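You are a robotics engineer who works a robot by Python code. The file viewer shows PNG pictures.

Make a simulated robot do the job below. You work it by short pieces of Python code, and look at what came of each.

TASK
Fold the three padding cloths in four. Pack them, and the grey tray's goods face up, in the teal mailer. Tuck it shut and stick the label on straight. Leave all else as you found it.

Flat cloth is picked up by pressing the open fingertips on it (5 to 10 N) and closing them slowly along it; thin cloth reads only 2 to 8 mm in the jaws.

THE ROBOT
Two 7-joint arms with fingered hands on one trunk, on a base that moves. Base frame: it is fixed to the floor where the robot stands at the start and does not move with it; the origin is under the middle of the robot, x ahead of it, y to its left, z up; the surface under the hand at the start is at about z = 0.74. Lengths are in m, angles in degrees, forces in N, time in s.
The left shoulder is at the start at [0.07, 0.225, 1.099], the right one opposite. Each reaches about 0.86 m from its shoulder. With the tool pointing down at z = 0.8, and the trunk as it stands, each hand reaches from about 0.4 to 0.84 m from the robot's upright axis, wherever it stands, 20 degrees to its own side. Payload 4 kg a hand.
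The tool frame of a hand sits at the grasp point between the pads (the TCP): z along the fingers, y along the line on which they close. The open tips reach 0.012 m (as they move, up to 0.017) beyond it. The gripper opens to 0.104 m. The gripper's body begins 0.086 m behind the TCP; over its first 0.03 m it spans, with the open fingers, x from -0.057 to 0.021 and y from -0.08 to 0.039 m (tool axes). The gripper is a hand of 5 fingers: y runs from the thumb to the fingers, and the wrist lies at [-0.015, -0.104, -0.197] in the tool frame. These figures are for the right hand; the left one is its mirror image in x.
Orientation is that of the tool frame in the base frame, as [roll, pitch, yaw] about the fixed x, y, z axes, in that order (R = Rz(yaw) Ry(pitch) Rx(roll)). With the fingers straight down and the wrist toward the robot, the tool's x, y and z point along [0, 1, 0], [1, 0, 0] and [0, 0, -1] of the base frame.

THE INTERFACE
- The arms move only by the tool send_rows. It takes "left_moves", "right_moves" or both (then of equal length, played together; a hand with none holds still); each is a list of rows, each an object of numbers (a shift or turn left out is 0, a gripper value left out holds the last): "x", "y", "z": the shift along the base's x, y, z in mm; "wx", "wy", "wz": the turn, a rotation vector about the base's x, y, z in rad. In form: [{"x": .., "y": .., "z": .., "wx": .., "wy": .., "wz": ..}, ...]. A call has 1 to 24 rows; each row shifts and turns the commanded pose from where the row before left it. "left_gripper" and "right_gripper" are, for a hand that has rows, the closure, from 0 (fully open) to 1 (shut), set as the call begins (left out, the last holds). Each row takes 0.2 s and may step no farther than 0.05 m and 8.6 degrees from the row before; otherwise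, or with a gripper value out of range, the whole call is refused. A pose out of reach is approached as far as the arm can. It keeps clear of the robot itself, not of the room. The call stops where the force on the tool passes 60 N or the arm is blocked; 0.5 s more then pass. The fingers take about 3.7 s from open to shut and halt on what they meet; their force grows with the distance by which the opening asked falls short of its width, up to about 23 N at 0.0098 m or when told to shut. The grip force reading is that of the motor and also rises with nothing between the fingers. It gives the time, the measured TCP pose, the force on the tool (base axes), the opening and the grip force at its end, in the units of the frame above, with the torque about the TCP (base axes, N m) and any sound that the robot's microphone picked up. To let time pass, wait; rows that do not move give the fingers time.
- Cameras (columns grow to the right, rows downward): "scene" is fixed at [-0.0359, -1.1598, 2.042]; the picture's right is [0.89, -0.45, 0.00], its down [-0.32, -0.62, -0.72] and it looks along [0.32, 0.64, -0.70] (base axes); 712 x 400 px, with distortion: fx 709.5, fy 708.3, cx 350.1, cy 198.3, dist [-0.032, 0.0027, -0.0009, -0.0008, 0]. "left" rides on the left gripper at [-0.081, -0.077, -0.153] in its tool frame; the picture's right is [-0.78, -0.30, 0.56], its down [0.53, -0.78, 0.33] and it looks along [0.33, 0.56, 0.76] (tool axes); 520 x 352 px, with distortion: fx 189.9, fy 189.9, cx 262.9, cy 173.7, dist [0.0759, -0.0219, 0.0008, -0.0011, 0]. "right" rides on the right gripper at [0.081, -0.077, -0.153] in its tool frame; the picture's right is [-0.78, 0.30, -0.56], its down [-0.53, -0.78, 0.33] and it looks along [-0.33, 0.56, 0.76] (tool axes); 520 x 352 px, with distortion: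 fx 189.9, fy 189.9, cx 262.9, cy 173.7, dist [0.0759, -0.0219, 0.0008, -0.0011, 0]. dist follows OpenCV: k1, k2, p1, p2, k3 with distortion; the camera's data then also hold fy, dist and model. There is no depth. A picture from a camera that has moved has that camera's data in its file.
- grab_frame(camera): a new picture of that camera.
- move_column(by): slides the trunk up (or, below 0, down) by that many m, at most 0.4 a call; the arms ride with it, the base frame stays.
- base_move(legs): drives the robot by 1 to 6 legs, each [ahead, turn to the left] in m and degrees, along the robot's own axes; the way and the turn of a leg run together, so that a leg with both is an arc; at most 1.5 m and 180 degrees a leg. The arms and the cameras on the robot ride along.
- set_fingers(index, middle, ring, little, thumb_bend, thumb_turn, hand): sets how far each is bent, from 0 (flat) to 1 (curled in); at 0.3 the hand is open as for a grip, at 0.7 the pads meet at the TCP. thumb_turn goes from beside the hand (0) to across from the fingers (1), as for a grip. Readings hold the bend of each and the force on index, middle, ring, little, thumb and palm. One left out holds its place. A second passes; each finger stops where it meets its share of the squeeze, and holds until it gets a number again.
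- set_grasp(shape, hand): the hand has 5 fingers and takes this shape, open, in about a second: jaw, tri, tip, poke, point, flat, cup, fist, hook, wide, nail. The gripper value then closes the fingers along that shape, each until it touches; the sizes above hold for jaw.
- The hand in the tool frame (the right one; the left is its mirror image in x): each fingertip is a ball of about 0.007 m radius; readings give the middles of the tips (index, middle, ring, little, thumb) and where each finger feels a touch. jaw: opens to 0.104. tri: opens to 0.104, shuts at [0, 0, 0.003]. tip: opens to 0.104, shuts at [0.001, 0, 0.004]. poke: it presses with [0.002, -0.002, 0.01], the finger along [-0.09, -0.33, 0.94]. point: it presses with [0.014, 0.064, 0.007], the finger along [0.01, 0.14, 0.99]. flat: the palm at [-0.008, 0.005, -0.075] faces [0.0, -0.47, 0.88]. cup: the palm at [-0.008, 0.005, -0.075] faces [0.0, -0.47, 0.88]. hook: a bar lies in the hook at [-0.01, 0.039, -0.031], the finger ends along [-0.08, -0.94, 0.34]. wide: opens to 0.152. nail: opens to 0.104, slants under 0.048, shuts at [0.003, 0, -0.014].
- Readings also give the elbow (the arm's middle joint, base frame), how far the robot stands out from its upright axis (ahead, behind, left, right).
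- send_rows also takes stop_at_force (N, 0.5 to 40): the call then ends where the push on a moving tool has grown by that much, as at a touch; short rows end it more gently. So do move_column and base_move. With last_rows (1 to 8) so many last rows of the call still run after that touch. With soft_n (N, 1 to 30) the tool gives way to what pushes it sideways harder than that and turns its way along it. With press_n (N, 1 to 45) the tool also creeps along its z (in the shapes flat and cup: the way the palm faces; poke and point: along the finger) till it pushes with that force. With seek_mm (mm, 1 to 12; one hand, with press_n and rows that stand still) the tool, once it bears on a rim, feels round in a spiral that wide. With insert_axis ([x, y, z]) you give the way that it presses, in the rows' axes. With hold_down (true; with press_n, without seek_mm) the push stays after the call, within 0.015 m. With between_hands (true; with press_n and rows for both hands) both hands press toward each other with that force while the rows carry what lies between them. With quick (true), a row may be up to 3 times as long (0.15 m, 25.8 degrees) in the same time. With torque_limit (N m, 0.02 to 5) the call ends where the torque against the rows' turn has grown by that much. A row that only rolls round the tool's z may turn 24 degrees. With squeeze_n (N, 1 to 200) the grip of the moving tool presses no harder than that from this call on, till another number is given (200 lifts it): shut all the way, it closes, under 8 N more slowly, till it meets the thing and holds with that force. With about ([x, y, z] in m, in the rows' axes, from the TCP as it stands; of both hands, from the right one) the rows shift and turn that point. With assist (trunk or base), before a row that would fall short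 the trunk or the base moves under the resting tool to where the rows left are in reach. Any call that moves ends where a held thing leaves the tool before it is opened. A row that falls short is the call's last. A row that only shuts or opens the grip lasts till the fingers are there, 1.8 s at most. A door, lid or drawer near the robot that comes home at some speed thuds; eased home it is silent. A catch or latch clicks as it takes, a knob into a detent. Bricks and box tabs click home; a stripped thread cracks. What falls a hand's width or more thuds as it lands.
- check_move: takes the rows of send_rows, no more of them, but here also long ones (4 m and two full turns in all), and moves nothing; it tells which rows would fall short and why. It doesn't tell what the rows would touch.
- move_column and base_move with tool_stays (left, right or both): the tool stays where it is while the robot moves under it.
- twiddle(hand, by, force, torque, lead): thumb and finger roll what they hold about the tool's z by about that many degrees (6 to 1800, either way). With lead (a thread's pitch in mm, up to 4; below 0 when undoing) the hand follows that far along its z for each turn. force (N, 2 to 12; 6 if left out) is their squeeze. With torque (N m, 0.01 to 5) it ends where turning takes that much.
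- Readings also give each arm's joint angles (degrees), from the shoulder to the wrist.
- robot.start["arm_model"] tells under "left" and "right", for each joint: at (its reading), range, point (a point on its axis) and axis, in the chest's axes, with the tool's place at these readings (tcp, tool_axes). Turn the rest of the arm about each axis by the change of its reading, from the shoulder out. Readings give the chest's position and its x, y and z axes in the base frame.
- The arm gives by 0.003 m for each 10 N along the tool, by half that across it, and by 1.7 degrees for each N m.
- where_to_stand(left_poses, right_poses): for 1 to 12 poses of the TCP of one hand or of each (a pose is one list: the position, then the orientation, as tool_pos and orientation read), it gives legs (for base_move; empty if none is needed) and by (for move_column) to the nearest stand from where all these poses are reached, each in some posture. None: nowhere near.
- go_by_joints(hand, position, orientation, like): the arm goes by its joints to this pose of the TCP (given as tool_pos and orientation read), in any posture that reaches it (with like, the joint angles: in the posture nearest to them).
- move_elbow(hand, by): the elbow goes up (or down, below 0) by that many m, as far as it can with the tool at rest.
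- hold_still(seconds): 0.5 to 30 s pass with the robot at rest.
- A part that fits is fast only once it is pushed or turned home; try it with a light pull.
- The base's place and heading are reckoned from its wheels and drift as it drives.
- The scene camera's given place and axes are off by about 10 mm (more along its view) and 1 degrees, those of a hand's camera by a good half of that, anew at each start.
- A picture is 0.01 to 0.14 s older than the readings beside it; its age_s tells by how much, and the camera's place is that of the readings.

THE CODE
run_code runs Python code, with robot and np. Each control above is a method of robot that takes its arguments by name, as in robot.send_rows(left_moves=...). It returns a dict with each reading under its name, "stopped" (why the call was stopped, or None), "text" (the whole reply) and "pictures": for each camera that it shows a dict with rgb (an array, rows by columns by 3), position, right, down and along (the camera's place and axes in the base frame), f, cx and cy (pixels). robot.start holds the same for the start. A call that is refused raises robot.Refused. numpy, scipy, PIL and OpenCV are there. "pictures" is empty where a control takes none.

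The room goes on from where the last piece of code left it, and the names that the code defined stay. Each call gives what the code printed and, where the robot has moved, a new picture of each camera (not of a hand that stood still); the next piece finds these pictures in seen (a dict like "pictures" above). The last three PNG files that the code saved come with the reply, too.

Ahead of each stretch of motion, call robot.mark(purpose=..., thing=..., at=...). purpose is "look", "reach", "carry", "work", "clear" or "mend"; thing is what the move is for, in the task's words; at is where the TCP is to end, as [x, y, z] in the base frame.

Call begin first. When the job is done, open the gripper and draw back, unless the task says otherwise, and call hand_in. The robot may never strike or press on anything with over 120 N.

Request:
begin()

```text
The code runs in /workdir/runs/start0.
time: 0.0
left_tool_pos: [0.6105, -0.0259, 0.9852]
left_orientation: [-180.0, -0.1, 90.1]
left_ft_force: [0.0, 0.0, 0.0]
left_ft_torque: [0.0, 0.0, 0.0]
left_width: 0.1037
left_finger_force: 0.1
left_shape: jaw
left_bend: [0.3, 0.3, 0.3, 0.3, 0.3, 0.97]
left_finger forces: [0.0, 0.0, 0.0, 0.0, 0.0, 0.0]
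left_fingertips: [[-0.006, 0.0579, 0.0036], [0.0111, 0.059, 0.0039], [0.0279, 0.0602, -0.0004], [0.0432, 0.0572, -0.0191], [-0.0006, -0.0596, 0.0017]]
left_joint angles: [83.5, 8.8, -66.0, 83.9, 45.3, -97.4, 62.8]
left_elbow: [0.398, 0.257, 1.07]
right_tool_pos: [0.4189, -0.4562, 0.9121]
right_orientation: [-179.9, 0.0, 90.1]
right_ft_force: [0.0, 0.0, 0.0]
right_ft_torque: [0.0, 0.0, 0.0]
right_width: 0.1037
right_finger_force: 0.0
right_shape: jaw
right_bend: [0.3, 0.3, 0.3, 0.3, 0.3, 0.97]
right_finger forces: [0.1, 0.0, 0.0, 0.0, 0.0, 0.1]
right_fingertips: [[0.0062, 0.058, 0.0027], [-0.0115, 0.0587, 0.0044], [-0.0284, 0.0592, 0.0], [-0.0426, 0.0568, -0.0193], [0.0004, -0.0594, 0.0019]]
right_joint angles: [-4.8, 139.3, -34.4, 121.7, -26.3, 3.2, 155.0]
right_elbow: [0.107, -0.449, 1.339]
trunk travel left (down, up): [-0.594, 0.346]
robot x, y, heading: [-0.0023, -0.0, 0.1]
stands out: [0.69, 0.27, 0.33, 0.53]
chest position: [0.0002, -0.0003, 1.0986]
chest axes: [[1.0, 0.0, -0.0002], [0.0, 1.0, 0.0002], [0.0002, -0.0002, 1.0]]
at 0 s; pictures: scene, right, left
```

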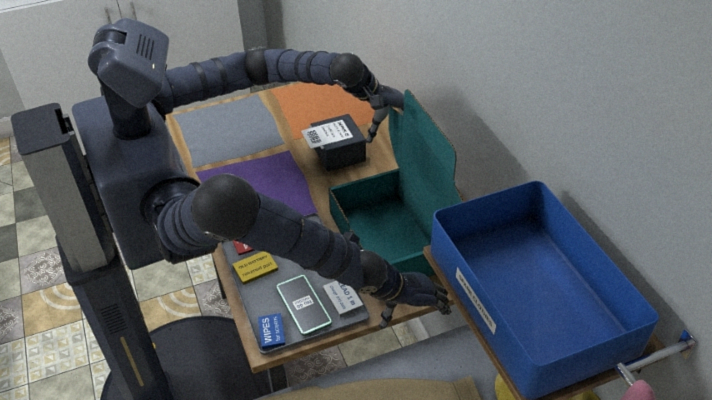

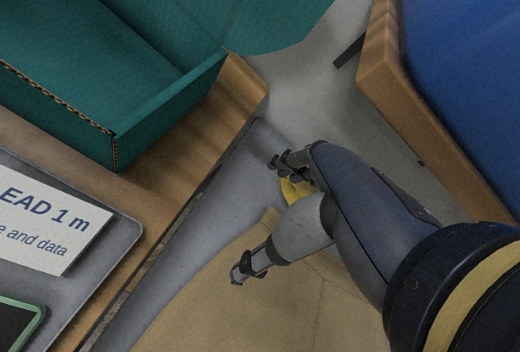

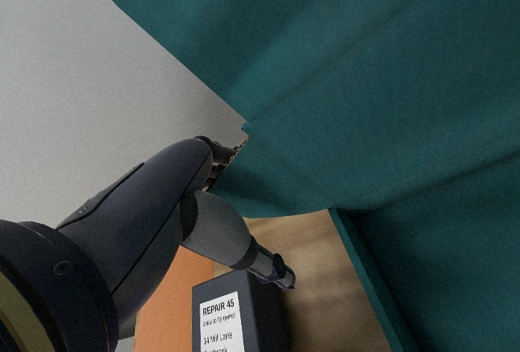

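```python
import numpy as np, cv2, json, os
from PIL import Image
print(os.getcwd())
st=robot.start
for k,v in st.items():
    if k not in('pictures','text'): print(k, v)
for c,p in st['pictures'].items():
    print(c,{k:(v if k!='rgb' else v.shape) for k,v in p.items()})
def save(img,name,s=1,crop=None):
    a=np.asarray(img)
    if crop: a=a[crop[1]:crop[3],crop[0]:crop[2]]
    a=cv2.resize(a,None,fx=s,fy=s,interpolation=cv2.INTER_CUBIC)
    Image.fromarray(a).save(name)
save(st['pictures']['scene']['rgb'],'a.png',4,(150,60,480,390))
save(st['pictures']['right']['rgb'],'b.png',2.5)
save(st['pictures']['left']['rgb'],'c.png',2.5)
```

```text
/workdir/runs/start0
stopped None
time 0.0
left_tool_pos [0.6105, -0.0259, 0.9852]
left_orientation [-180.0, -0.1, 90.1]
left_ft_force [0.0, 0.0, 0.0]
left_ft_torque [0.0, 0.0, 0.0]
left_width 0.1037
left_finger_force 0.1
left_shape jaw
left_bend [0.3, 0.3, 0.3, 0.3, 0.3, 0.97]
left_finger forces [0.0, 0.0, 0.0, 0.0, 0.0, 0.0]
left_fingertips [[-0.006, 0.0579, 0.0036], [0.0111, 0.059, 0.0039], [0.0279, 0.0602, -0.0004], [0.0432, 0.0572, -0.0191], [-0.0006, -0.0596, 0.0017]]
left_joint angles [83.5, 8.8, -66.0, 83.9, 45.3, -97.4, 62.8]
left_elbow [0.398, 0.257, 1.07]
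right_tool_pos [0.4189, -0.4562, 0.9121]
right_orientation [-179.9, 0.0, 90.1]
right_ft_force [0.0, 0.0, 0.0]
right_ft_torque [0.0, 0.0, 0.0]
right_width 0.1037
right_finger_force 0.0
right_shape jaw
right_bend [0.3, 0.3, 0.3, 0.3, 0.3, 0.97]
right_finger forces [0.1, 0.0, 0.0, 0.0, 0.0, 0.1]
right_fingertips [[0.0062, 0.058, 0.0027], [-0.0115, 0.0587, 0.0044], [-0.0284, 0.0592, 0.0], [-0.0426, 0.0568, -0.0193], [0.0004, -0.0594, 0.0019]]
right_joint angles [-4.8, 139.3, -34.4, 121.7, -26.3, 3.2, 155.0]
right_elbow [0.107, -0.449, 1.339]
trunk travel left (down, up) [-0.594, 0.346]
robot x, y, heading [-0.0023, -0.0, 0.1]
stands out [0.69, 0.27, 0.33, 0.53]
chest position [0.0002, -0.0003, 1.0986]
chest axes [[1.0, 0.0, -0.0002], [0.0, 1.0, 0.0002], [0.0002, -0.0002, 1.0]]
arm_model {'left': {'at': [83.52, 8.78, -66.0, 83.94, 45.29, -97.36, 62.76], 'range': [[-66.0, 170.0], [-23.0, 147.0], [-147.0, 147.0], [2.0, 144.0], [-164.0, 164.0], [-115.0, 115.0], [-172.0, 172.0]], 'point': [[0.0698, 0.1552, 0.0001], [0.0698, 0.2252, 0.0], [0.167, 0.2403, -0.011], [0.3976, 0.2575, -0.0289], [0.4452, 0.175, 0.0052], [0.5057, -0.0109, 0.0842], [0.5388, -0.0108, 0.0402]], 'axis': [[0.0, -1.0, 0.0002], [0.1127, 0.0002, 0.9936], [-0.982, -0.1526, 0.1114], [-0.0412, -0.4021, -0.9147], [-0.287, 0.8816, -0.3746], [-0.7091, -0.4585, -0.5357], [-0.6019, -0.002, 0.7985]], 'slides': [False, False, False, False, False, False, False], 'tcp': [0.6102, -0.0255, -0.1131], 'tool_axes': [[-0.002, 1.0, 0.001], [1.0, 0.002, 0.0001], [0.0001, 0.001, -1.0]]}, 'right': {'at': [-4.77, 139.34, -34.41, 121.69, -26.32, 3.19, 155.0], 'range': [[-66.0, 170.0], [-23.0, 147.0], [-147.0, 147.0], [2.0, 144.0], [-164.0, 164.0], [-115.0, 115.0], [-172.0, 172.0]], 'point': [[0.0698, -0.1548, 0.0001], [0.0698, -0.2248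, 0.0001], [0.0761, -0.2893, 0.075], [0.1064, -0.4484, 0.2409], [0.1794, -0.4662, 0.1731], [0.3144, -0.471, 0.0112], [0.3474, -0.4709, -0.0327]], 'axis': [[0.0, -1.0, 0.0002], [-0.9965, 0.0, 0.083], [0.063, -0.6515, 0.7561], [0.6078, 0.6259, 0.4887], [0.6405, -0.0226, -0.7676], [0.3366, 0.9067, 0.2542], [0.6012, 0.0008, -0.7991]], 'slides': [False, False, False, False, False, False, False], 'tcp': [0.4186, -0.4558, -0.1861], 'tool_axes': [[-0.0012, 1.0, 0.0002], [1.0, 0.0012, -0.0008], [-0.0008, 0.0002, -1.0]]}}
scene {'position': array([-0.0359, -1.1598,  2.042 ]), 'right': array([ 0.8922, -0.4517,  0.    ]), 'down': array([-0.3151, -0.6225, -0.7164]), 'along': array([ 0.3236,  0.6391, -0.6977]), 'f': 709.5, 'cx': 350.1, 'cy': 198.3, 'fy': 708.3, 'dist': array([-0.032 ,  0.0027, -0.0009, -0.0008,  0.    ]), 'model': 'radial', 'age_s': 0.106, 'rgb': (400, 712, 3)}
right {'position': array([ 0.3421, -0.3753,  1.0649]), 'right': array([ 0.2973, -0.7756,  0.5568]), 'down': array([-0.7772, -0.5353, -0.3308]), 'along': array([ 0.5546, -0.3344, -0.7619]), 'f': 189.9, 'cx': 262.9, 'cy': 173.7, 'fy': 189.9, 'dist': array([ 0.0759, -0.0219,  0.0008, -0.0011,  0.    ]), 'model': 'radial', 'age_s': 0.027, 'rgb': (352, 520, 3)}
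left {'position': array([ 0.5333, -0.107 ,  1.1375]), 'right': array([-0.2956, -0.7763, -0.5568]), 'down': array([-0.7775,  0.5341, -0.3319]), 'along': array([ 0.555 ,  0.3347, -0.7615]), 'f': 189.9, 'cx': 262.9, 'cy': 173.7, 'fy': 189.9, 'dist': array([ 0.0759, -0.0219,  0.0008, -0.0011,  0.    ]), 'model': 'radial', 'age_s': 0.048, 'rgb': (352, 520, 3)}
at 0 s; pictures: a.png, b.png, c.png
```

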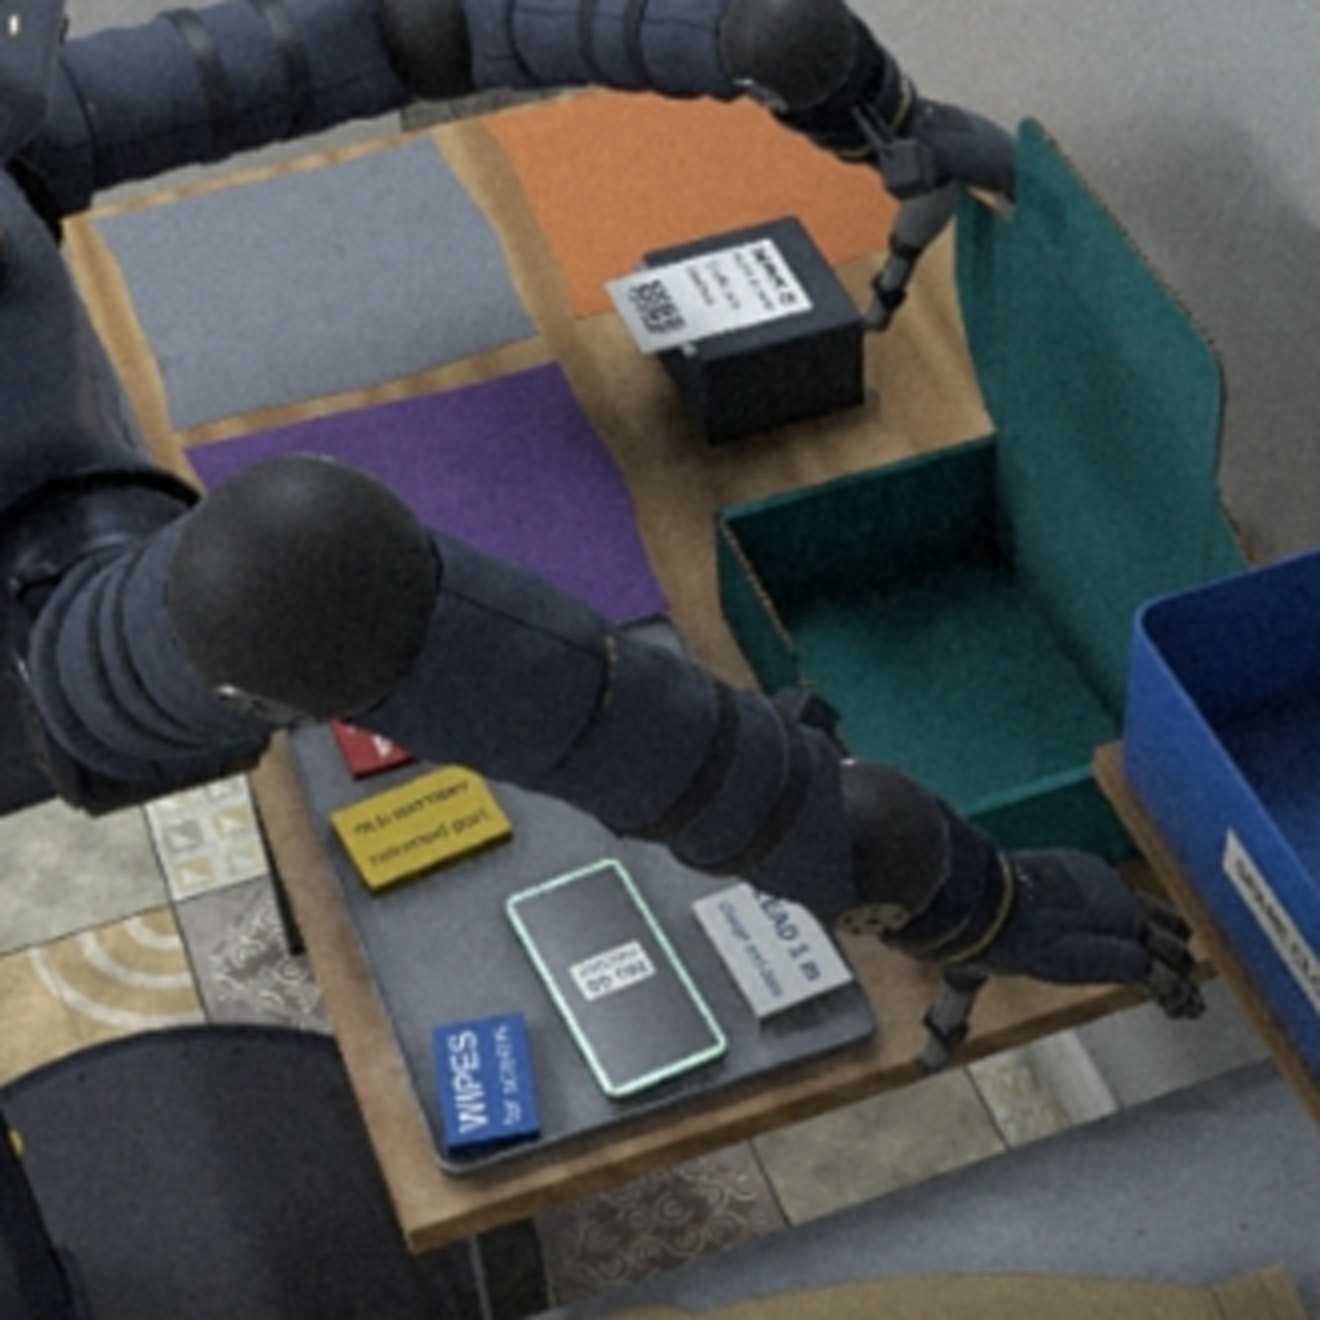

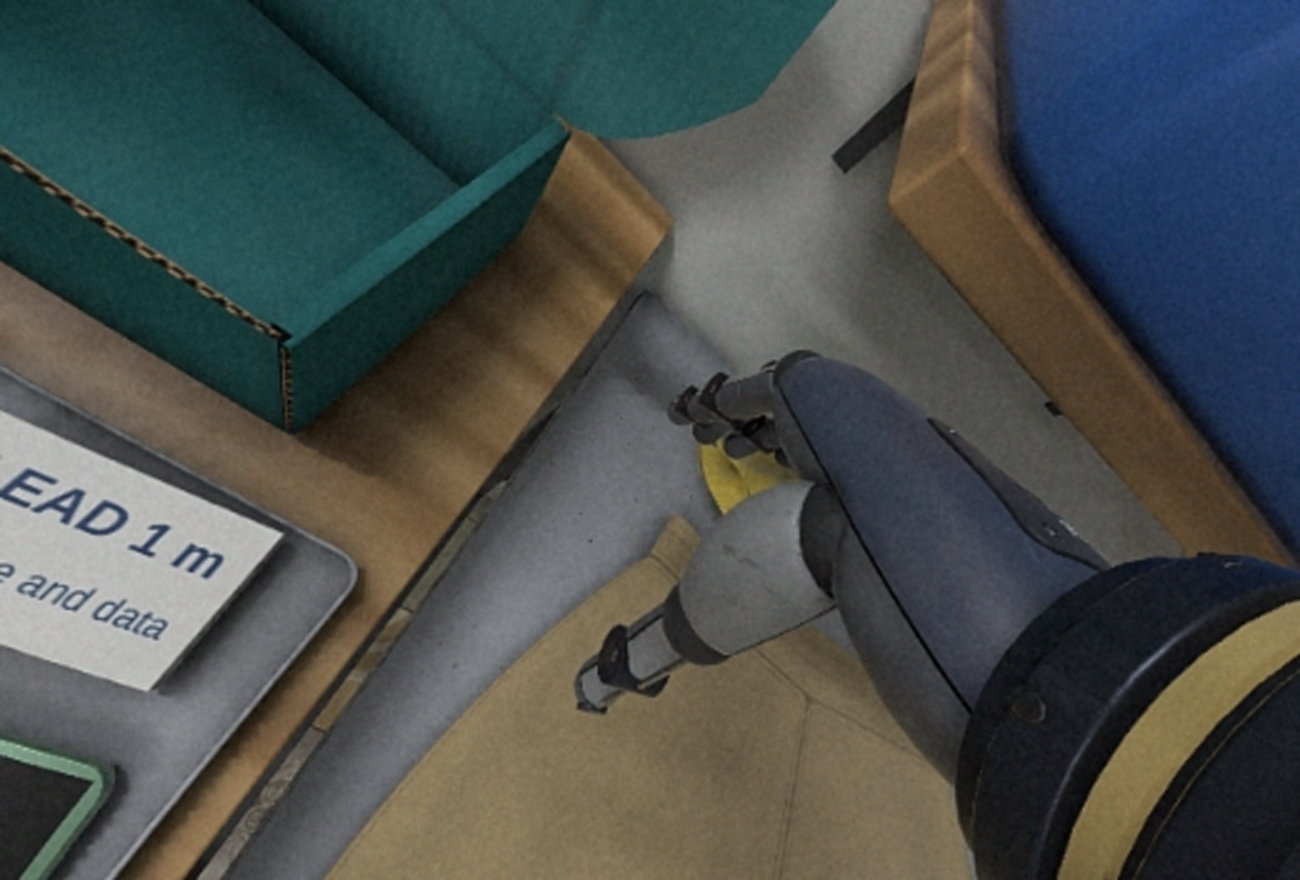

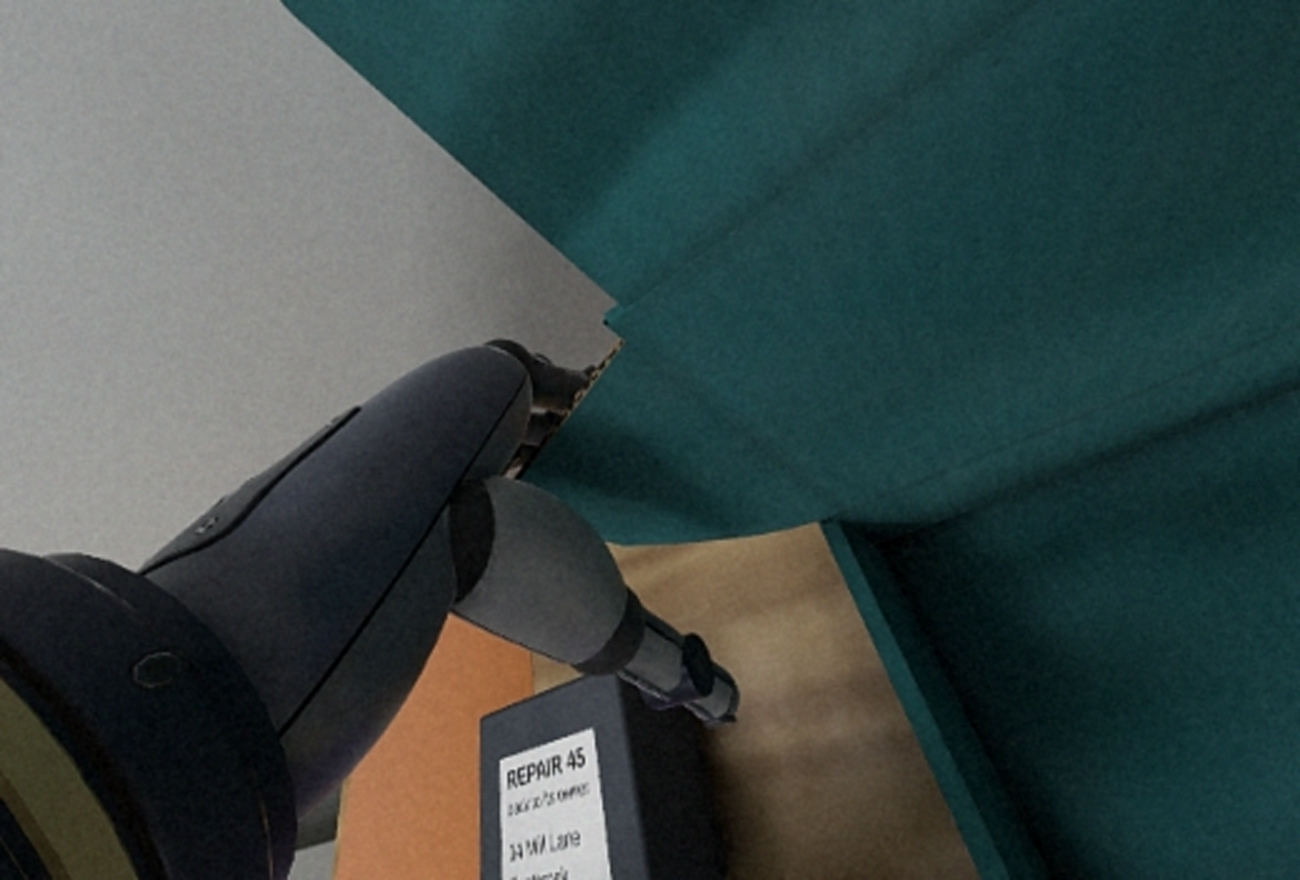

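```python
from scipy.spatial.transform import Rotation as Rot
def K(p): return np.array([[p['f'],0,p['cx']],[0,p.get('fy',p['f']),p['cy']],[0,0,1.]])
def Rc(p): return np.array([p['right'],p['down'],p['along']],float)
def proj(p,P):
    P=np.atleast_2d(np.asarray(P,float)); c=(P-p['position'])@Rc(p).T
    x=c[:,0]/c[:,2]; y=c[:,1]/c[:,2]; k1,k2,p1,p2,k3=p['dist']; r2=x*x+y*y
    d=1+k1*r2+k2*r2*r2+k3*r2**3
    xd=x*d+2*p1*x*y+p2*(r2+2*x*x); yd=y*d+p1*(r2+2*y*y)+2*p2*x*y
    uv=np.c_[p['f']*xd+p['cx'],p.get('fy',p['f'])*yd+p['cy']]
    uv[(c[:,2]<=0.005)|(r2>3.3)]=-1e4
    return uv
def ray(p,uv):
    uv=np.atleast_2d(np.asarray(uv,float))
    n=cv2.undistortPointsIter(uv.reshape(-1,1,2),K(p),np.asarray(p['dist'],float),None,None,(cv2.TERM_CRITERIA_COUNT|cv2.TERM_CRITERIA_EPS,100,1e-10)).reshape(-1,2)
    d=np.c_[n,np.ones(len(n))]@Rc(p); return d/np.linalg.norm(d,axis=1,keepdims=True)
def bp(p,uv,z):
    d=ray(p,uv); t=(z-p['position'][2])/d[:,2]; return p['position']+d*t[:,None]
def tri(obs):
    A=np.zeros((3,3));b=np.zeros(3);L=[]
    for p,uv in obs:
        d=ray(p,uv)[0];M=np.eye(3)-np.outer(d,d);A+=M;b+=M@p['position'];L.append((M,p['position']))
    X=np.linalg.solve(A,b); return X,[round(float(np.linalg.norm(M@(X-o))),4) for M,o in L]
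def ortho(p,z,xr,yr,res=0.001,name=None,grid=0.05,gain=1.0):
    # picture: up = +x, left = +y
    xs=np.arange(xr[1],xr[0],-res); ys=np.arange(yr[1],yr[0],-res)
    X,Y=np.meshgrid(xs,ys,indexing='ij')
    uv=proj(p,np.c_[X.ravel(),Y.ravel(),np.full(X.size,z)]).astype(np.float32)
    im=cv2.remap(np.asarray(p['rgb']),uv[:,0].reshape(X.shape),uv[:,1].reshape(X.shape),cv2.INTER_CUBIC)
    im=np.clip(im.astype(float)*gain,0,255).astype(np.uint8)
    if grid:
        ov=im.copy()
        for x in np.arange(np.ceil(xr[0]/grid)*grid,xr[1],grid):
            r=int(round((xr[1]-x)/res)); cv2.line(ov,(0,r),(im.shape[1],r),(255,255,0),1)
        for y in np.arange(np.ceil(yr[0]/grid)*grid,yr[1],grid):
            c=int(round((yr[1]-y)/res)); cv2.line(ov,(c,0),(c,im.shape[0]),(255,255,0),1)
        im=cv2.addWeighted(ov,0.3,im,0.7,0)
        for x in np.arange(np.ceil(xr[0]/grid)*grid,xr[1],grid):
            r=int(round((xr[1]-x)/res)); cv2.putText(im,'%.2f'%x,(2,r-2),0,0.4,(255,255,255),1)
        for y in np.arange(np.ceil(yr[0]/grid)*grid,yr[1],grid):
            c=int(round((yr[1]-y)/res)); cv2.putText(im,'%.2f'%y,(c+2,12),0,0.4,(255,255,255),1)
    if name: Image.fromarray(im).save(name)
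    return im
def avg(cam,n=6):
    ps=[robot.grab_frame(camera=cam) for _ in range(n)]
    ps=[q['pictures'][cam] for q in ps]
    p=dict(ps[-1]); p['rgb']=np.mean([q['rgb'].astype(float) for q in ps],0).round().astype(np.uint8); return p
S0=avg('scene',10); L0=avg('left',4); R0=avg('right',4)
ortho(S0,0.74,(0.1,0.85),(-0.6,0.65),0.001,'a.png')
save(S0['rgb'],'b.png',2)
```

```text
at 0 s; pictures: a.png, b.png
```

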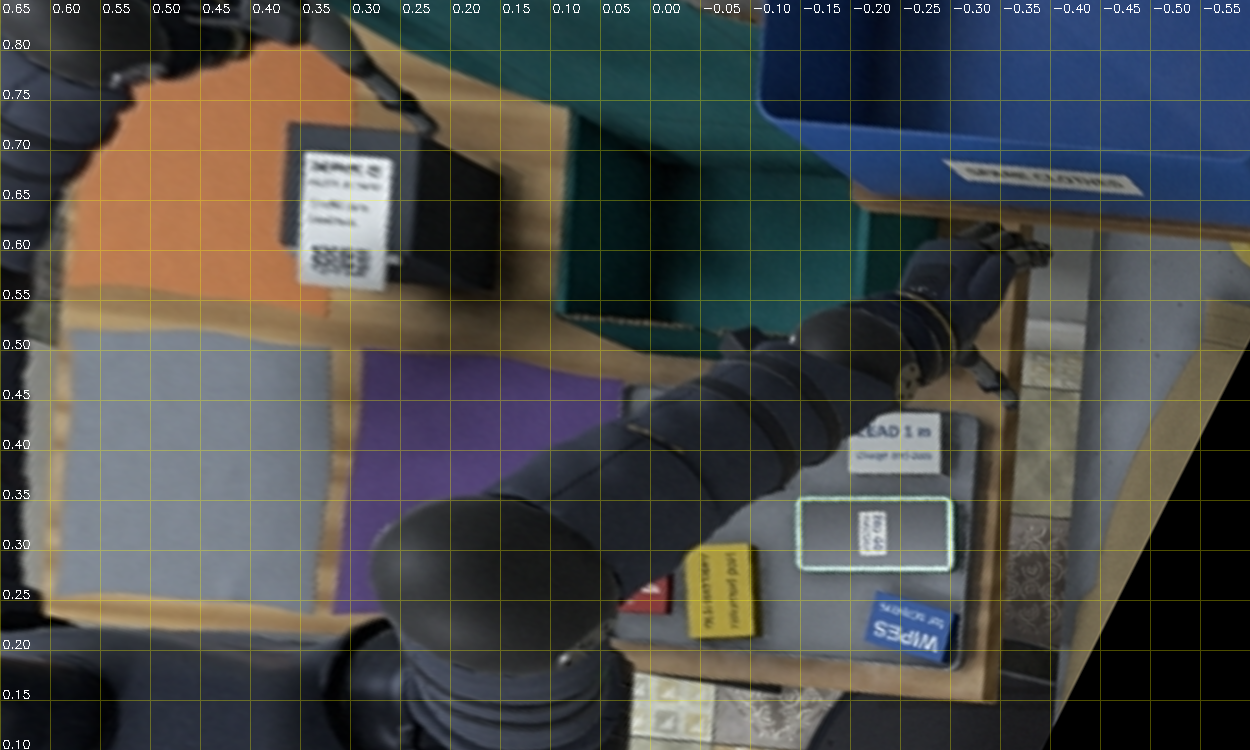

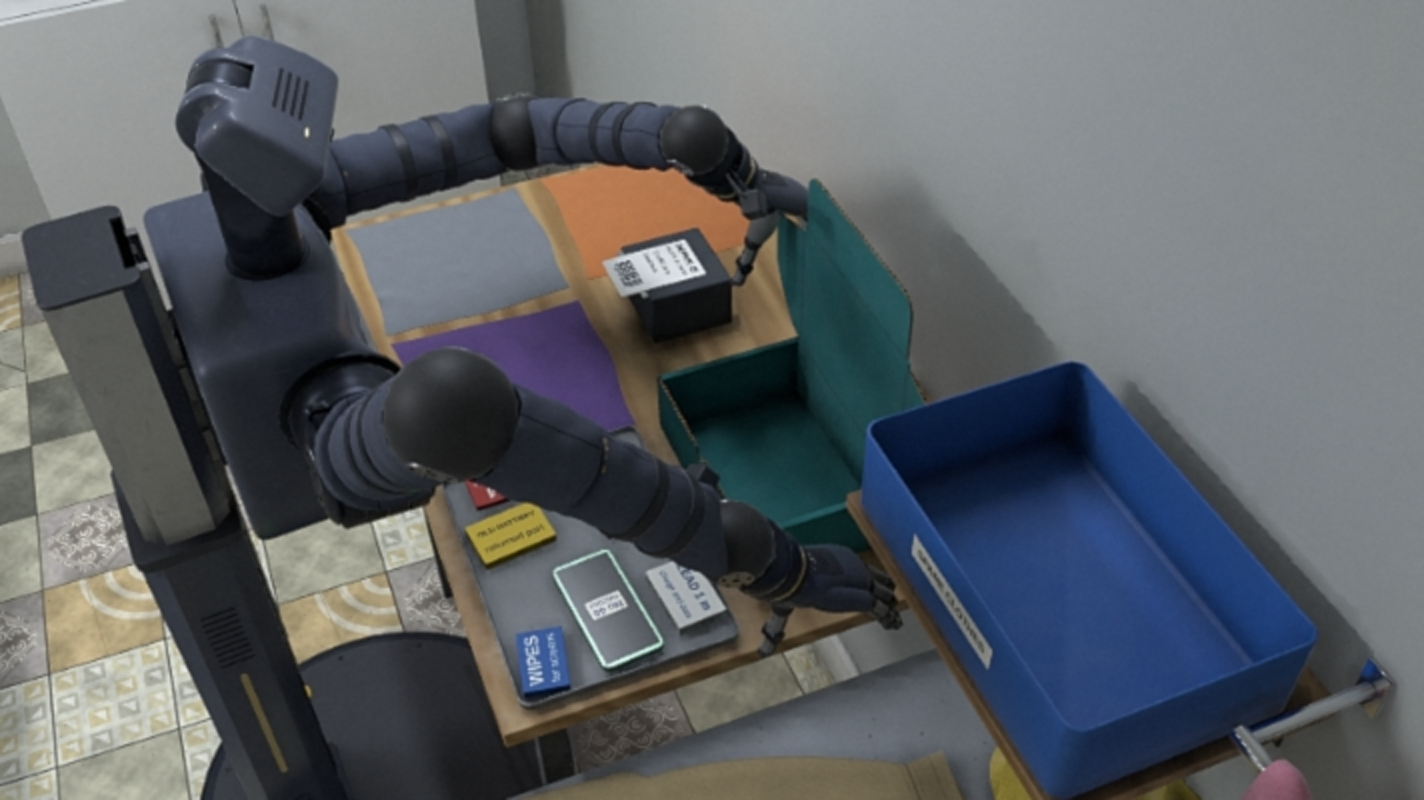

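```python
def Rt(o): return Rot.from_euler('xyz',o,degrees=True).as_matrix()
def tips(r,h): return np.array(r[h+'_tool_pos'])+np.array(r[h+'_fingertips'])@Rt(r[h+'_orientation']).T
def show(p,name,s=3,crop=None,pts=None,gain=1.0,ticks=True,gamma=1.0,lines=None):
    a=np.asarray(p['rgb']).astype(float)
    a=np.clip(255*(np.clip(a*gain,0,255)/255)**gamma,0,255).astype(np.uint8)
    if crop is None: crop=(0,0,a.shape[1],a.shape[0])
    a=a[crop[1]:crop[3],crop[0]:crop[2]]
    a=np.ascontiguousarray(cv2.resize(a,None,fx=s,fy=s,interpolation=cv2.INTER_CUBIC))
    f=lambda u,v:(int(round((u-crop[0]+0.5)*s-0.5)),int(round((v-crop[1]+0.5)*s-0.5)))
    if ticks:
        stp=10 if s>=5 else 20
        for u in range((crop[0]//stp+1)*stp,crop[2],stp):
            x,_=f(u,0); cv2.line(a,(x,0),(x,8),(255,255,0),1); cv2.putText(a,str(u),(x-12,20),0,0.4,(255,255,0),1)
        for v in range((crop[1]//stp+1)*stp,crop[3],stp):
            _,y=f(0,v); cv2.line(a,(0,y),(8,y),(255,255,0),1); cv2.putText(a,str(v),(10,y+4),0,0.4,(255,255,0),1)
    if pts is not None:
        for u,v in proj(p,pts):
            if u>-1000: cv2.circle(a,f(u,v),4,(255,0,0),1)
    if lines is not None:
        for Lp in lines:
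            Lp=np.asarray(Lp,float)
            for i in range(len(Lp)-1):
                uv=proj(p,np.linspace(Lp[i],Lp[i+1],12))
                for j in range(11):
                    if uv[j,0]>-1000 and uv[j+1,0]>-1000: cv2.line(a,f(*uv[j]),f(*uv[j+1]),(255,60,60),1,cv2.LINE_AA)
    Image.fromarray(a).save(name)
T=np.r_[tips(st,'left'),tips(st,'right')]
print(T.round(4)); print(proj(S0,T).round(1))
show(S0,'a.png',6,(300,70,490,330),T,gamma=0.7)
show(R0,'b.png',3,None,T,gamma=0.7)
show(L0,'c.png',3,None,T,gamma=0.6)
```

```text
[[ 0.6684 -0.0318  0.9816]
 [ 0.6695 -0.0147  0.9813]
 [ 0.6707  0.0021  0.9856]
 [ 0.6676  0.0174  1.0044]
 [ 0.5509 -0.0266  0.9835]
 [ 0.4769 -0.4499  0.9093]
 [ 0.4776 -0.4676  0.9076]
 [ 0.4781 -0.4845  0.912 ]
 [ 0.4758 -0.4987  0.9313]
 [ 0.3595 -0.4559  0.9103]]
[[400.  129.3]
 [396.9 125.3]
 [393.9 119.9]
 [390.  110.6]
 [355.1 141.7]
 [418.8 302.6]
 [423.7 309.4]
 [428.6 314.1]
 [432.1 313.9]
 [368.1 326.5]]
at 0 s; pictures: a.png, b.png, c.png
```

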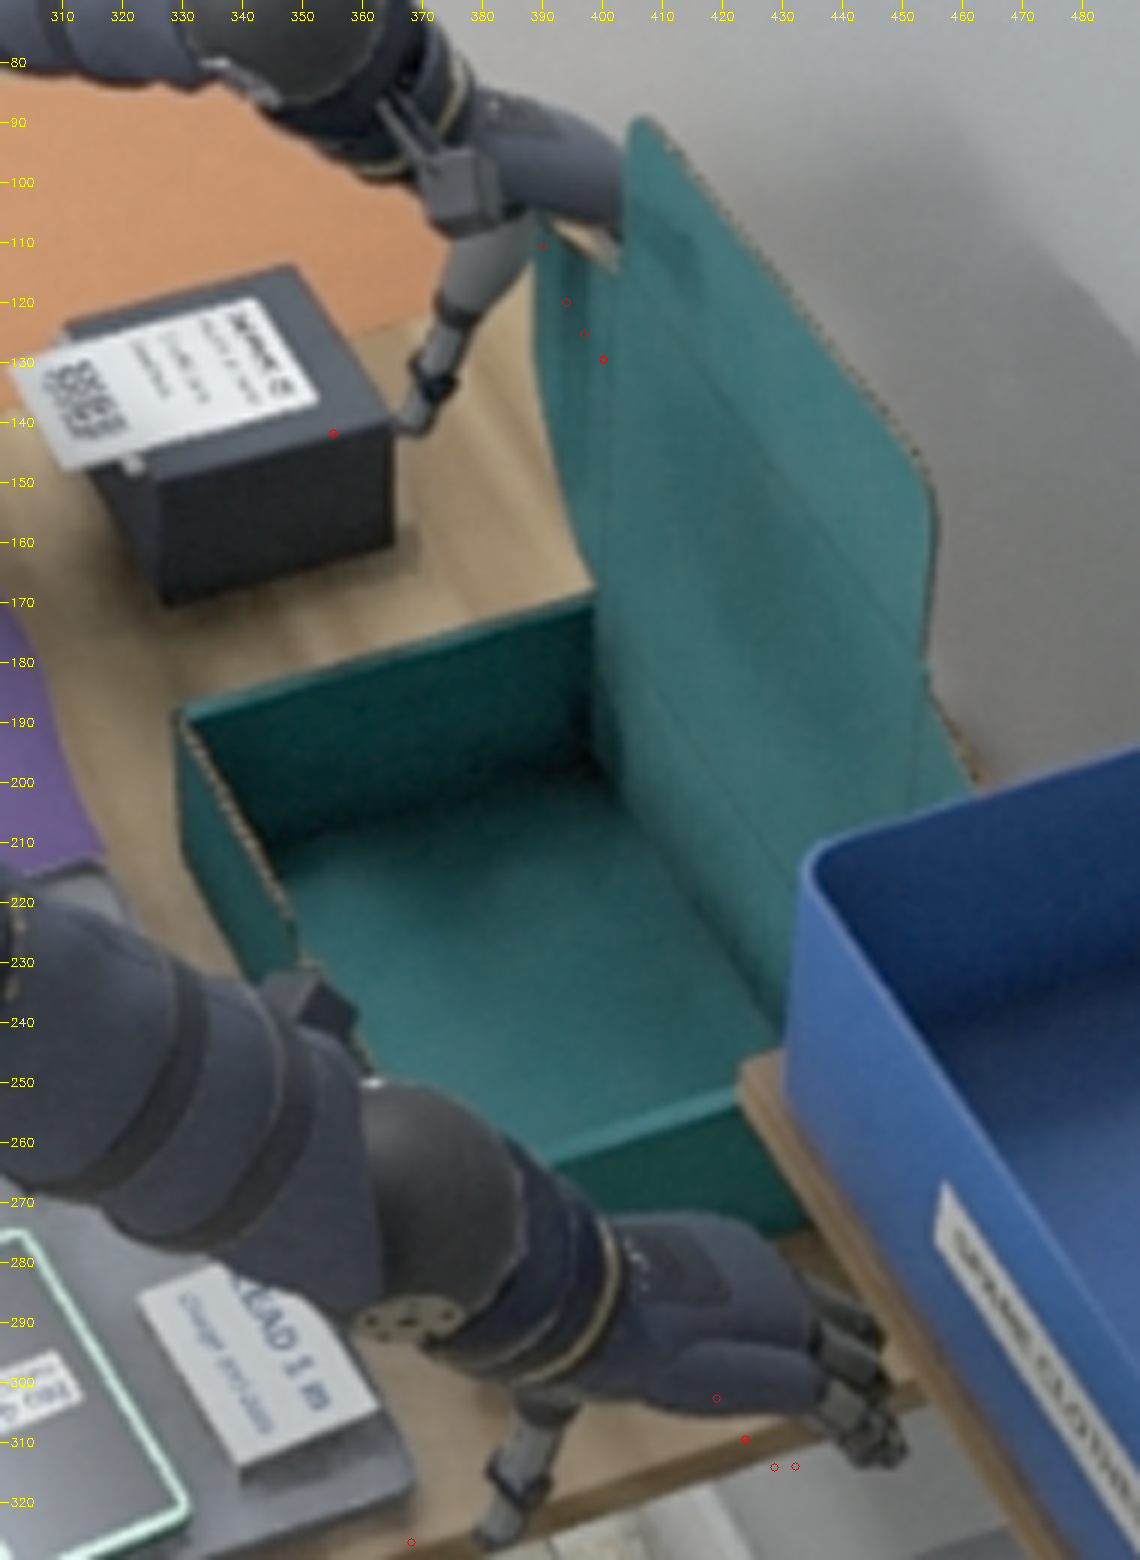

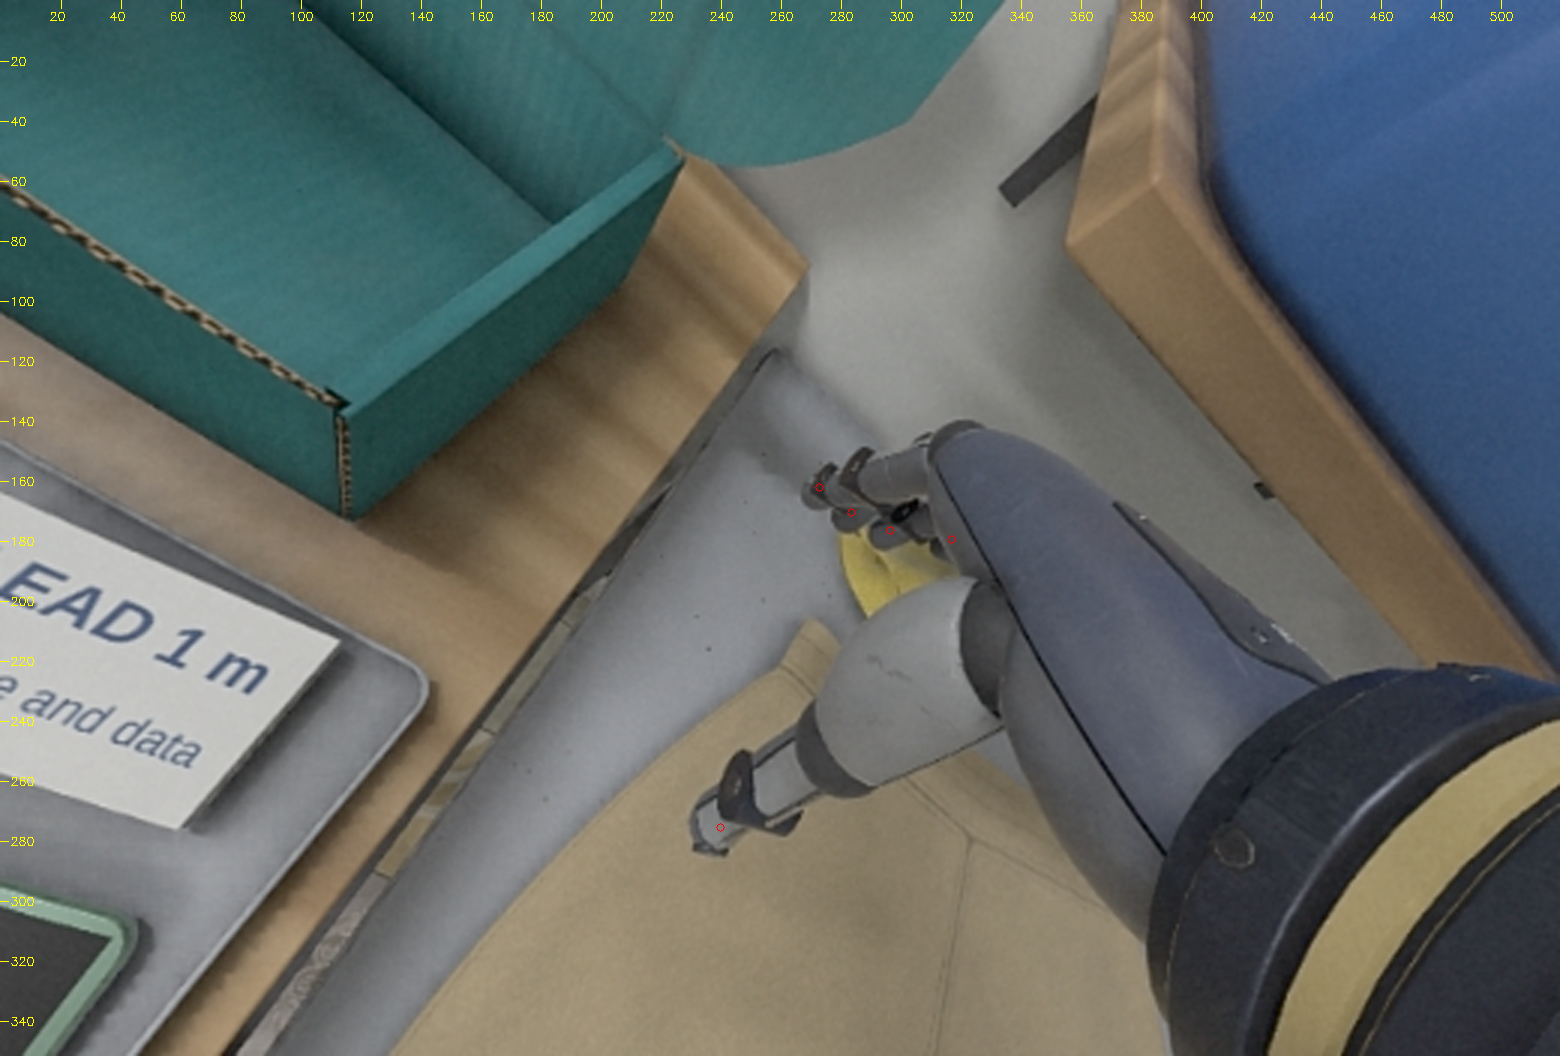

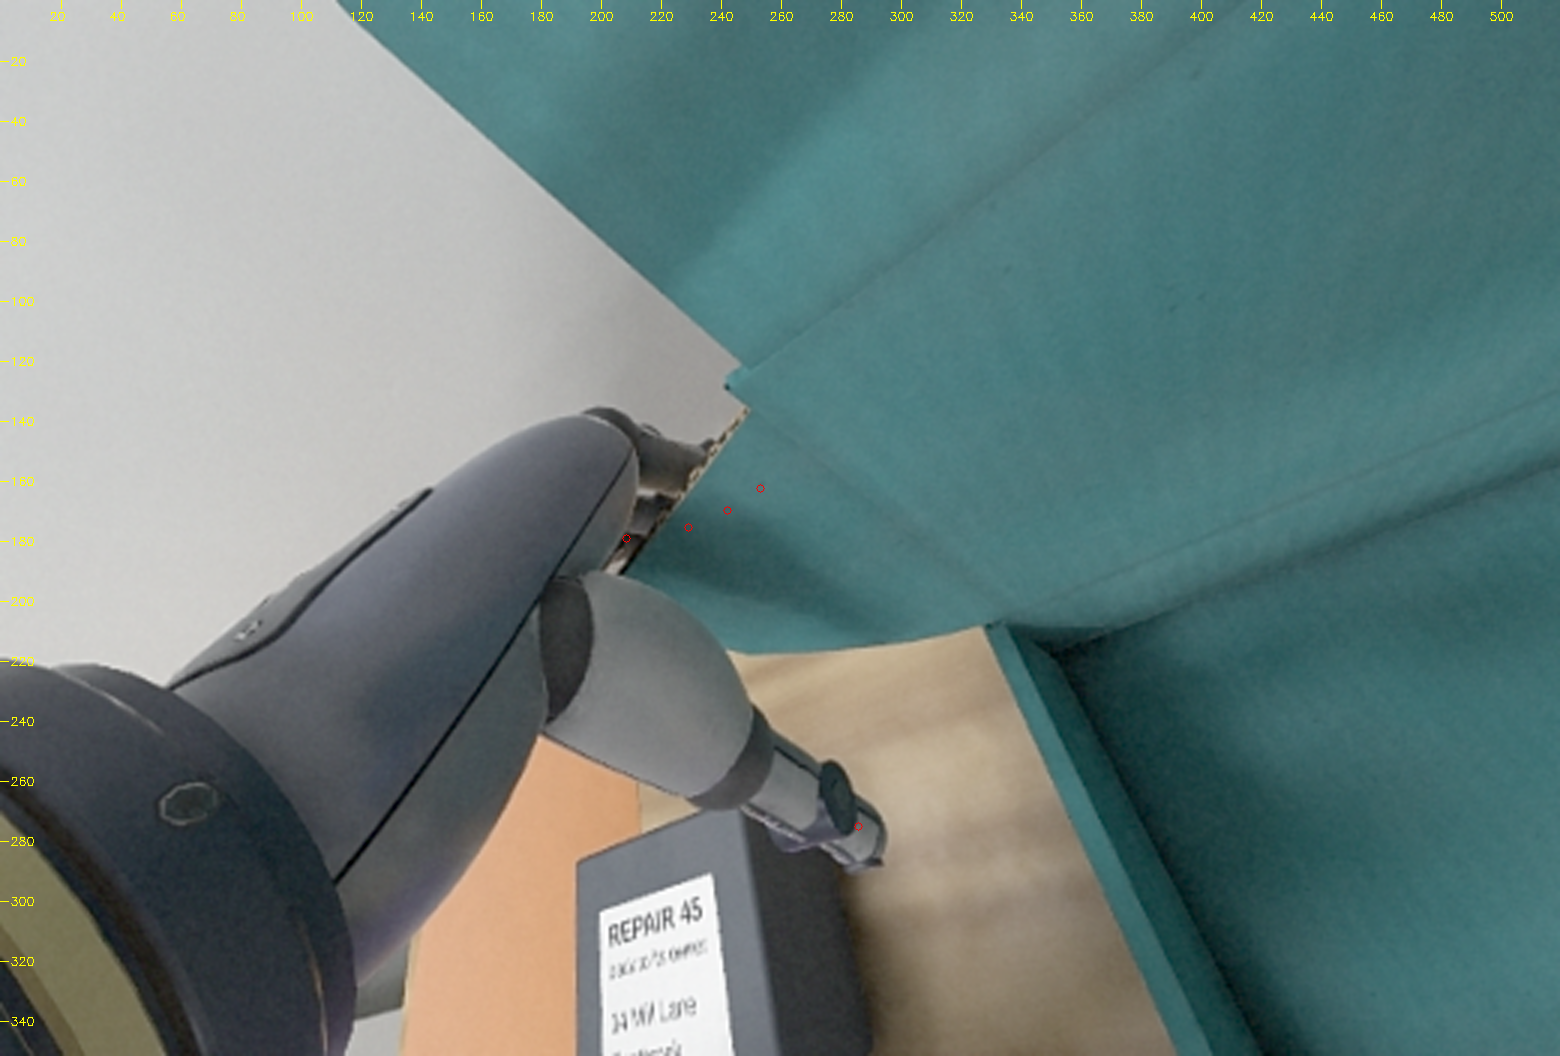

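```python
from scipy.optimize import least_squares
for p,c in((S0,'scene'),(L0,'left'),(R0,'right')): p['cam']=c
CAL={'scene':np.zeros(6),'left':np.zeros(6),'right':np.zeros(6)}
def fix(p,cal=None):
    cal=cal or CAL; v=cal[p['cam']]; q=dict(p); R=Rc(p)
    q['position']=p['position']+v[:3]@R
    Rn=Rot.from_rotvec(v[3:]).as_matrix().T@R
    q['right'],q['down'],q['along']=Rn; return q
OBS=[]  # (picture, uv, key or known point)
ZC={}   # key -> group with the same z
def ob(p,uv,k,s=0.7): OBS.append((p,np.array(uv,float),k,s))
def BA(verbose=True):
    keys=sorted({o[2] for o in OBS if isinstance(o[2],str)})
    X0=[]
    for k in keys:
        oo=[(fix(o[0]),o[1]) for o in OBS if isinstance(o[2],str) and o[2]==k]
        X0.append(tri(oo)[0] if len(oo)>1 else bp(oo[0][0],oo[0][1],0.74)[0])
    cams=['scene','left','right']; sig={'scene':[.008,.008,.02,.015,.015,.015],'left':[.004]*3+[.008]*3,'right':[.004]*3+[.008]*3}
    def res(x):
        cal={c:x[6*i:6*i+6] for i,c in enumerate(cams)}; P=dict(zip(keys,x[18:].reshape(-1,3))); r=[]; cache={}
        for p,uv,k,s in OBS:
            if id(p) not in cache: cache[id(p)]=fix(p,cal)
            r+=list((proj(cache[id(p)],P[k] if isinstance(k,str) else k)[0]-uv)/s)
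        for c in cams: r+=list(cal[c]/sig[c])
        for k,(z,s) in ZC.items():
            if k in P: r.append((P[k][2]-(P[z][2] if isinstance(z,str) else z))/s)
        return np.array(r)
    x0=np.r_[np.concatenate([CAL[c] for c in cams]),np.ravel(X0)]
    o=least_squares(res,x0,loss='soft_l1',f_scale=2.0,x_scale=0.01)
    for i,c in enumerate(cams): CAL[c]=o.x[6*i:6*i+6]
    P=dict(zip(keys,o.x[18:].reshape(-1,3)))
    if verbose:
        for c in cams: print(c,(CAL[c][:3]*1000).round(1),np.degrees(CAL[c][3:]).round(2))
        for k in keys: print(k,P[k].round(4))
        r=o.fun[:2*len(OBS)].reshape(-1,2)
        print('big:',[(b[0]['cam'],b[2] if isinstance(b[2],str) else 'known',(e*b[3]).round(1).tolist()) for b,e in zip(OBS,r) if np.linalg.norm(e)>1.8])
    return P
ob(S0,(368.7,139.2),T[4],1);ob(S0,(382.8,324.2),T[9],1)
ob(R0,(272.5,163),T[5],1.5);ob(R0,(283,171.5),T[6],1.5);ob(R0,(295.5,177.5),T[7],1.5);ob(R0,(238,276),T[9],2)
ob(L0,(286,279),T[4],2.5)
ob(S0,(362.5,304.5),'lead_fr');ob(R0,(113,213.5),'lead_fr')
ob(S0,(339.5,314),'lead_nr');ob(R0,(59.5,276),'lead_nr')
ob(S0,(341.8,119.5),'lab_fl');ob(L0,(199.5,303.5),'lab_fl')
ob(S0,(352.8,136),'lab_fr');ob(L0,(237,290.5),'lab_fr')
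ob(S0,(348.2,113.6),'disp_fl');ob(L0,(192,286.5),'disp_fl')
ob(S0,(402.5,114.7),'wingL_top');ob(L0,(249,135),'wingL_top',1.5)
ob(S0,(398.5,168),'box_rl');ob(L0,(329,208),'box_rl',1.5)
ob(S0,(422.7,246.5),'shelf_top',1);ob(R0,(385,58),'shelf_top',1.5)
ob(S0,(423,253),'shelf_bot',1);ob(R0,(355.5,81),'shelf_bot',1.5)
ZC['lead_fr']=('lead_nr',0.001);ZC['lab_fl']=('lab_fr',0.001)
P=BA()
ortho(fix(S0),0.74,(0.1,0.85),(-0.6,0.65),0.001,'a.png')
print(bp(fix(R0),[(117,173),(209,94),(269,88),(141,229)],0.74))
```

```text
scene [-3.1  5.6  0.7] [-0.   -0.99  0.15]
left [ 0.4 -1.5  2.1] [ 0.11  0.05 -0.12]
right [ 0.7 -2.1 -4.2] [-0.1  -0.11 -0.23]
box_rl [ 0.6082 -0.0711  0.9053]
disp_fl [0.6074 0.1996 0.8849]
lab_fl [0.5773 0.1747 0.8936]
lab_fr [0.5711 0.0991 0.8936]
lead_fr [ 0.3731 -0.346   0.8337]
lead_nr [ 0.319  -0.346   0.8337]
shelf_bot [ 0.4611 -0.4233  1.0306]
shelf_top [ 0.4599 -0.4224  1.0467]
wingL_top [ 0.6081 -0.0797  1.0717]
big: []
[[ 0.43476871 -0.30559943  0.74      ]
 [ 0.67310556 -0.32966933  0.74      ]
 [ 0.83987263 -0.43855396  0.74      ]
 [ 0.38171333 -0.37450544  0.74      ]]
at 0 s; pictures: a.png
```

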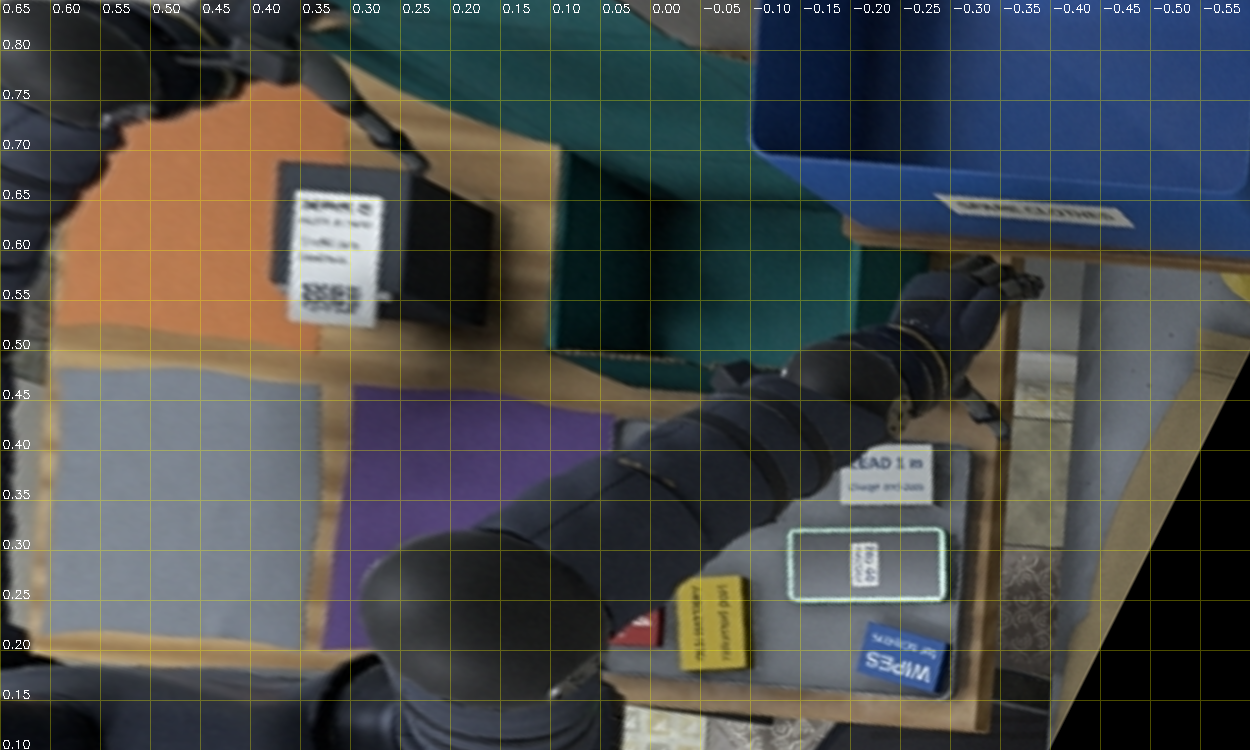

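```python
s=fix(S0);r_=fix(R0);l_=fix(L0)
def vert(p,top,bot,ztop):
    A=bp(p,top,ztop)[0]; zs=np.linspace(0.7,0.9,401); e=[np.linalg.norm(proj(p,[A[0],A[1],z])[0]-bot) for z in zs]; i=np.argmin(e); return A.round(4),zs[i],e[i]
print(vert(r_,(117,139),(117,173),0.90))
print(vert(r_,(228,53),(209,94),0.90))
print(vert(s,(328.5,188),(330,212),0.90))
print(vert(s,(365,139.5),(365.3,160),0.885))
print(vert(s,(326.5,149.5),(327,170.5),0.885))
# table right edge: seen by both
for z in (0.79,0.80,0.81,0.82,0.83):
    print(z,bp(r_,[(269,88),(190,196),(74,350)],z)[:,:2].round(3).tolist(),bp(s,[(252.5,368.5),(400,313)],z)[:,:2].round(3).tolist())
ortho(s,0.815,(0.05,0.8),(-0.65,0.6),0.001,'a.png')
ortho(r_,0.815,(0.2,0.8),(-0.55,-0.05),0.0007,'b.png')
```

```text
(array([ 0.4122, -0.3228,  0.9   ]), np.float64(0.821), np.float64(0.8197766550061941))
(array([ 0.5926, -0.3381,  0.9   ]), np.float64(0.8195), np.float64(1.4465035459547364))
(array([ 0.4326, -0.0529,  0.9   ]), np.float64(0.82), np.float64(0.31810600595603644))
(array([0.5977, 0.0825, 0.885 ]), np.float64(0.816), np.float64(0.302201392085175))
(array([0.4939, 0.0916, 0.885 ]), np.float64(0.814), np.float64(0.5432468636415981))
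0.79 [[0.764, -0.429], [0.438, -0.402], [0.27, -0.388]] [[0.115, -0.36], [0.45, -0.373]]
0.8 [[0.749, -0.427], [0.434, -0.401], [0.273, -0.387]] [[0.114, -0.366], [0.446, -0.379]]
0.81 [[0.734, -0.425], [0.431, -0.4], [0.275, -0.387]] [[0.112, -0.373], [0.442, -0.386]]
0.82 [[0.719, -0.423], [0.427, -0.399], [0.278, -0.386]] [[0.111, -0.379], [0.438, -0.392]]
0.83 [[0.704, -0.421], [0.424, -0.398], [0.28, -0.386]] [[0.11, -0.385], [0.434, -0.398]]
at 0 s; pictures: a.png, b.png
```

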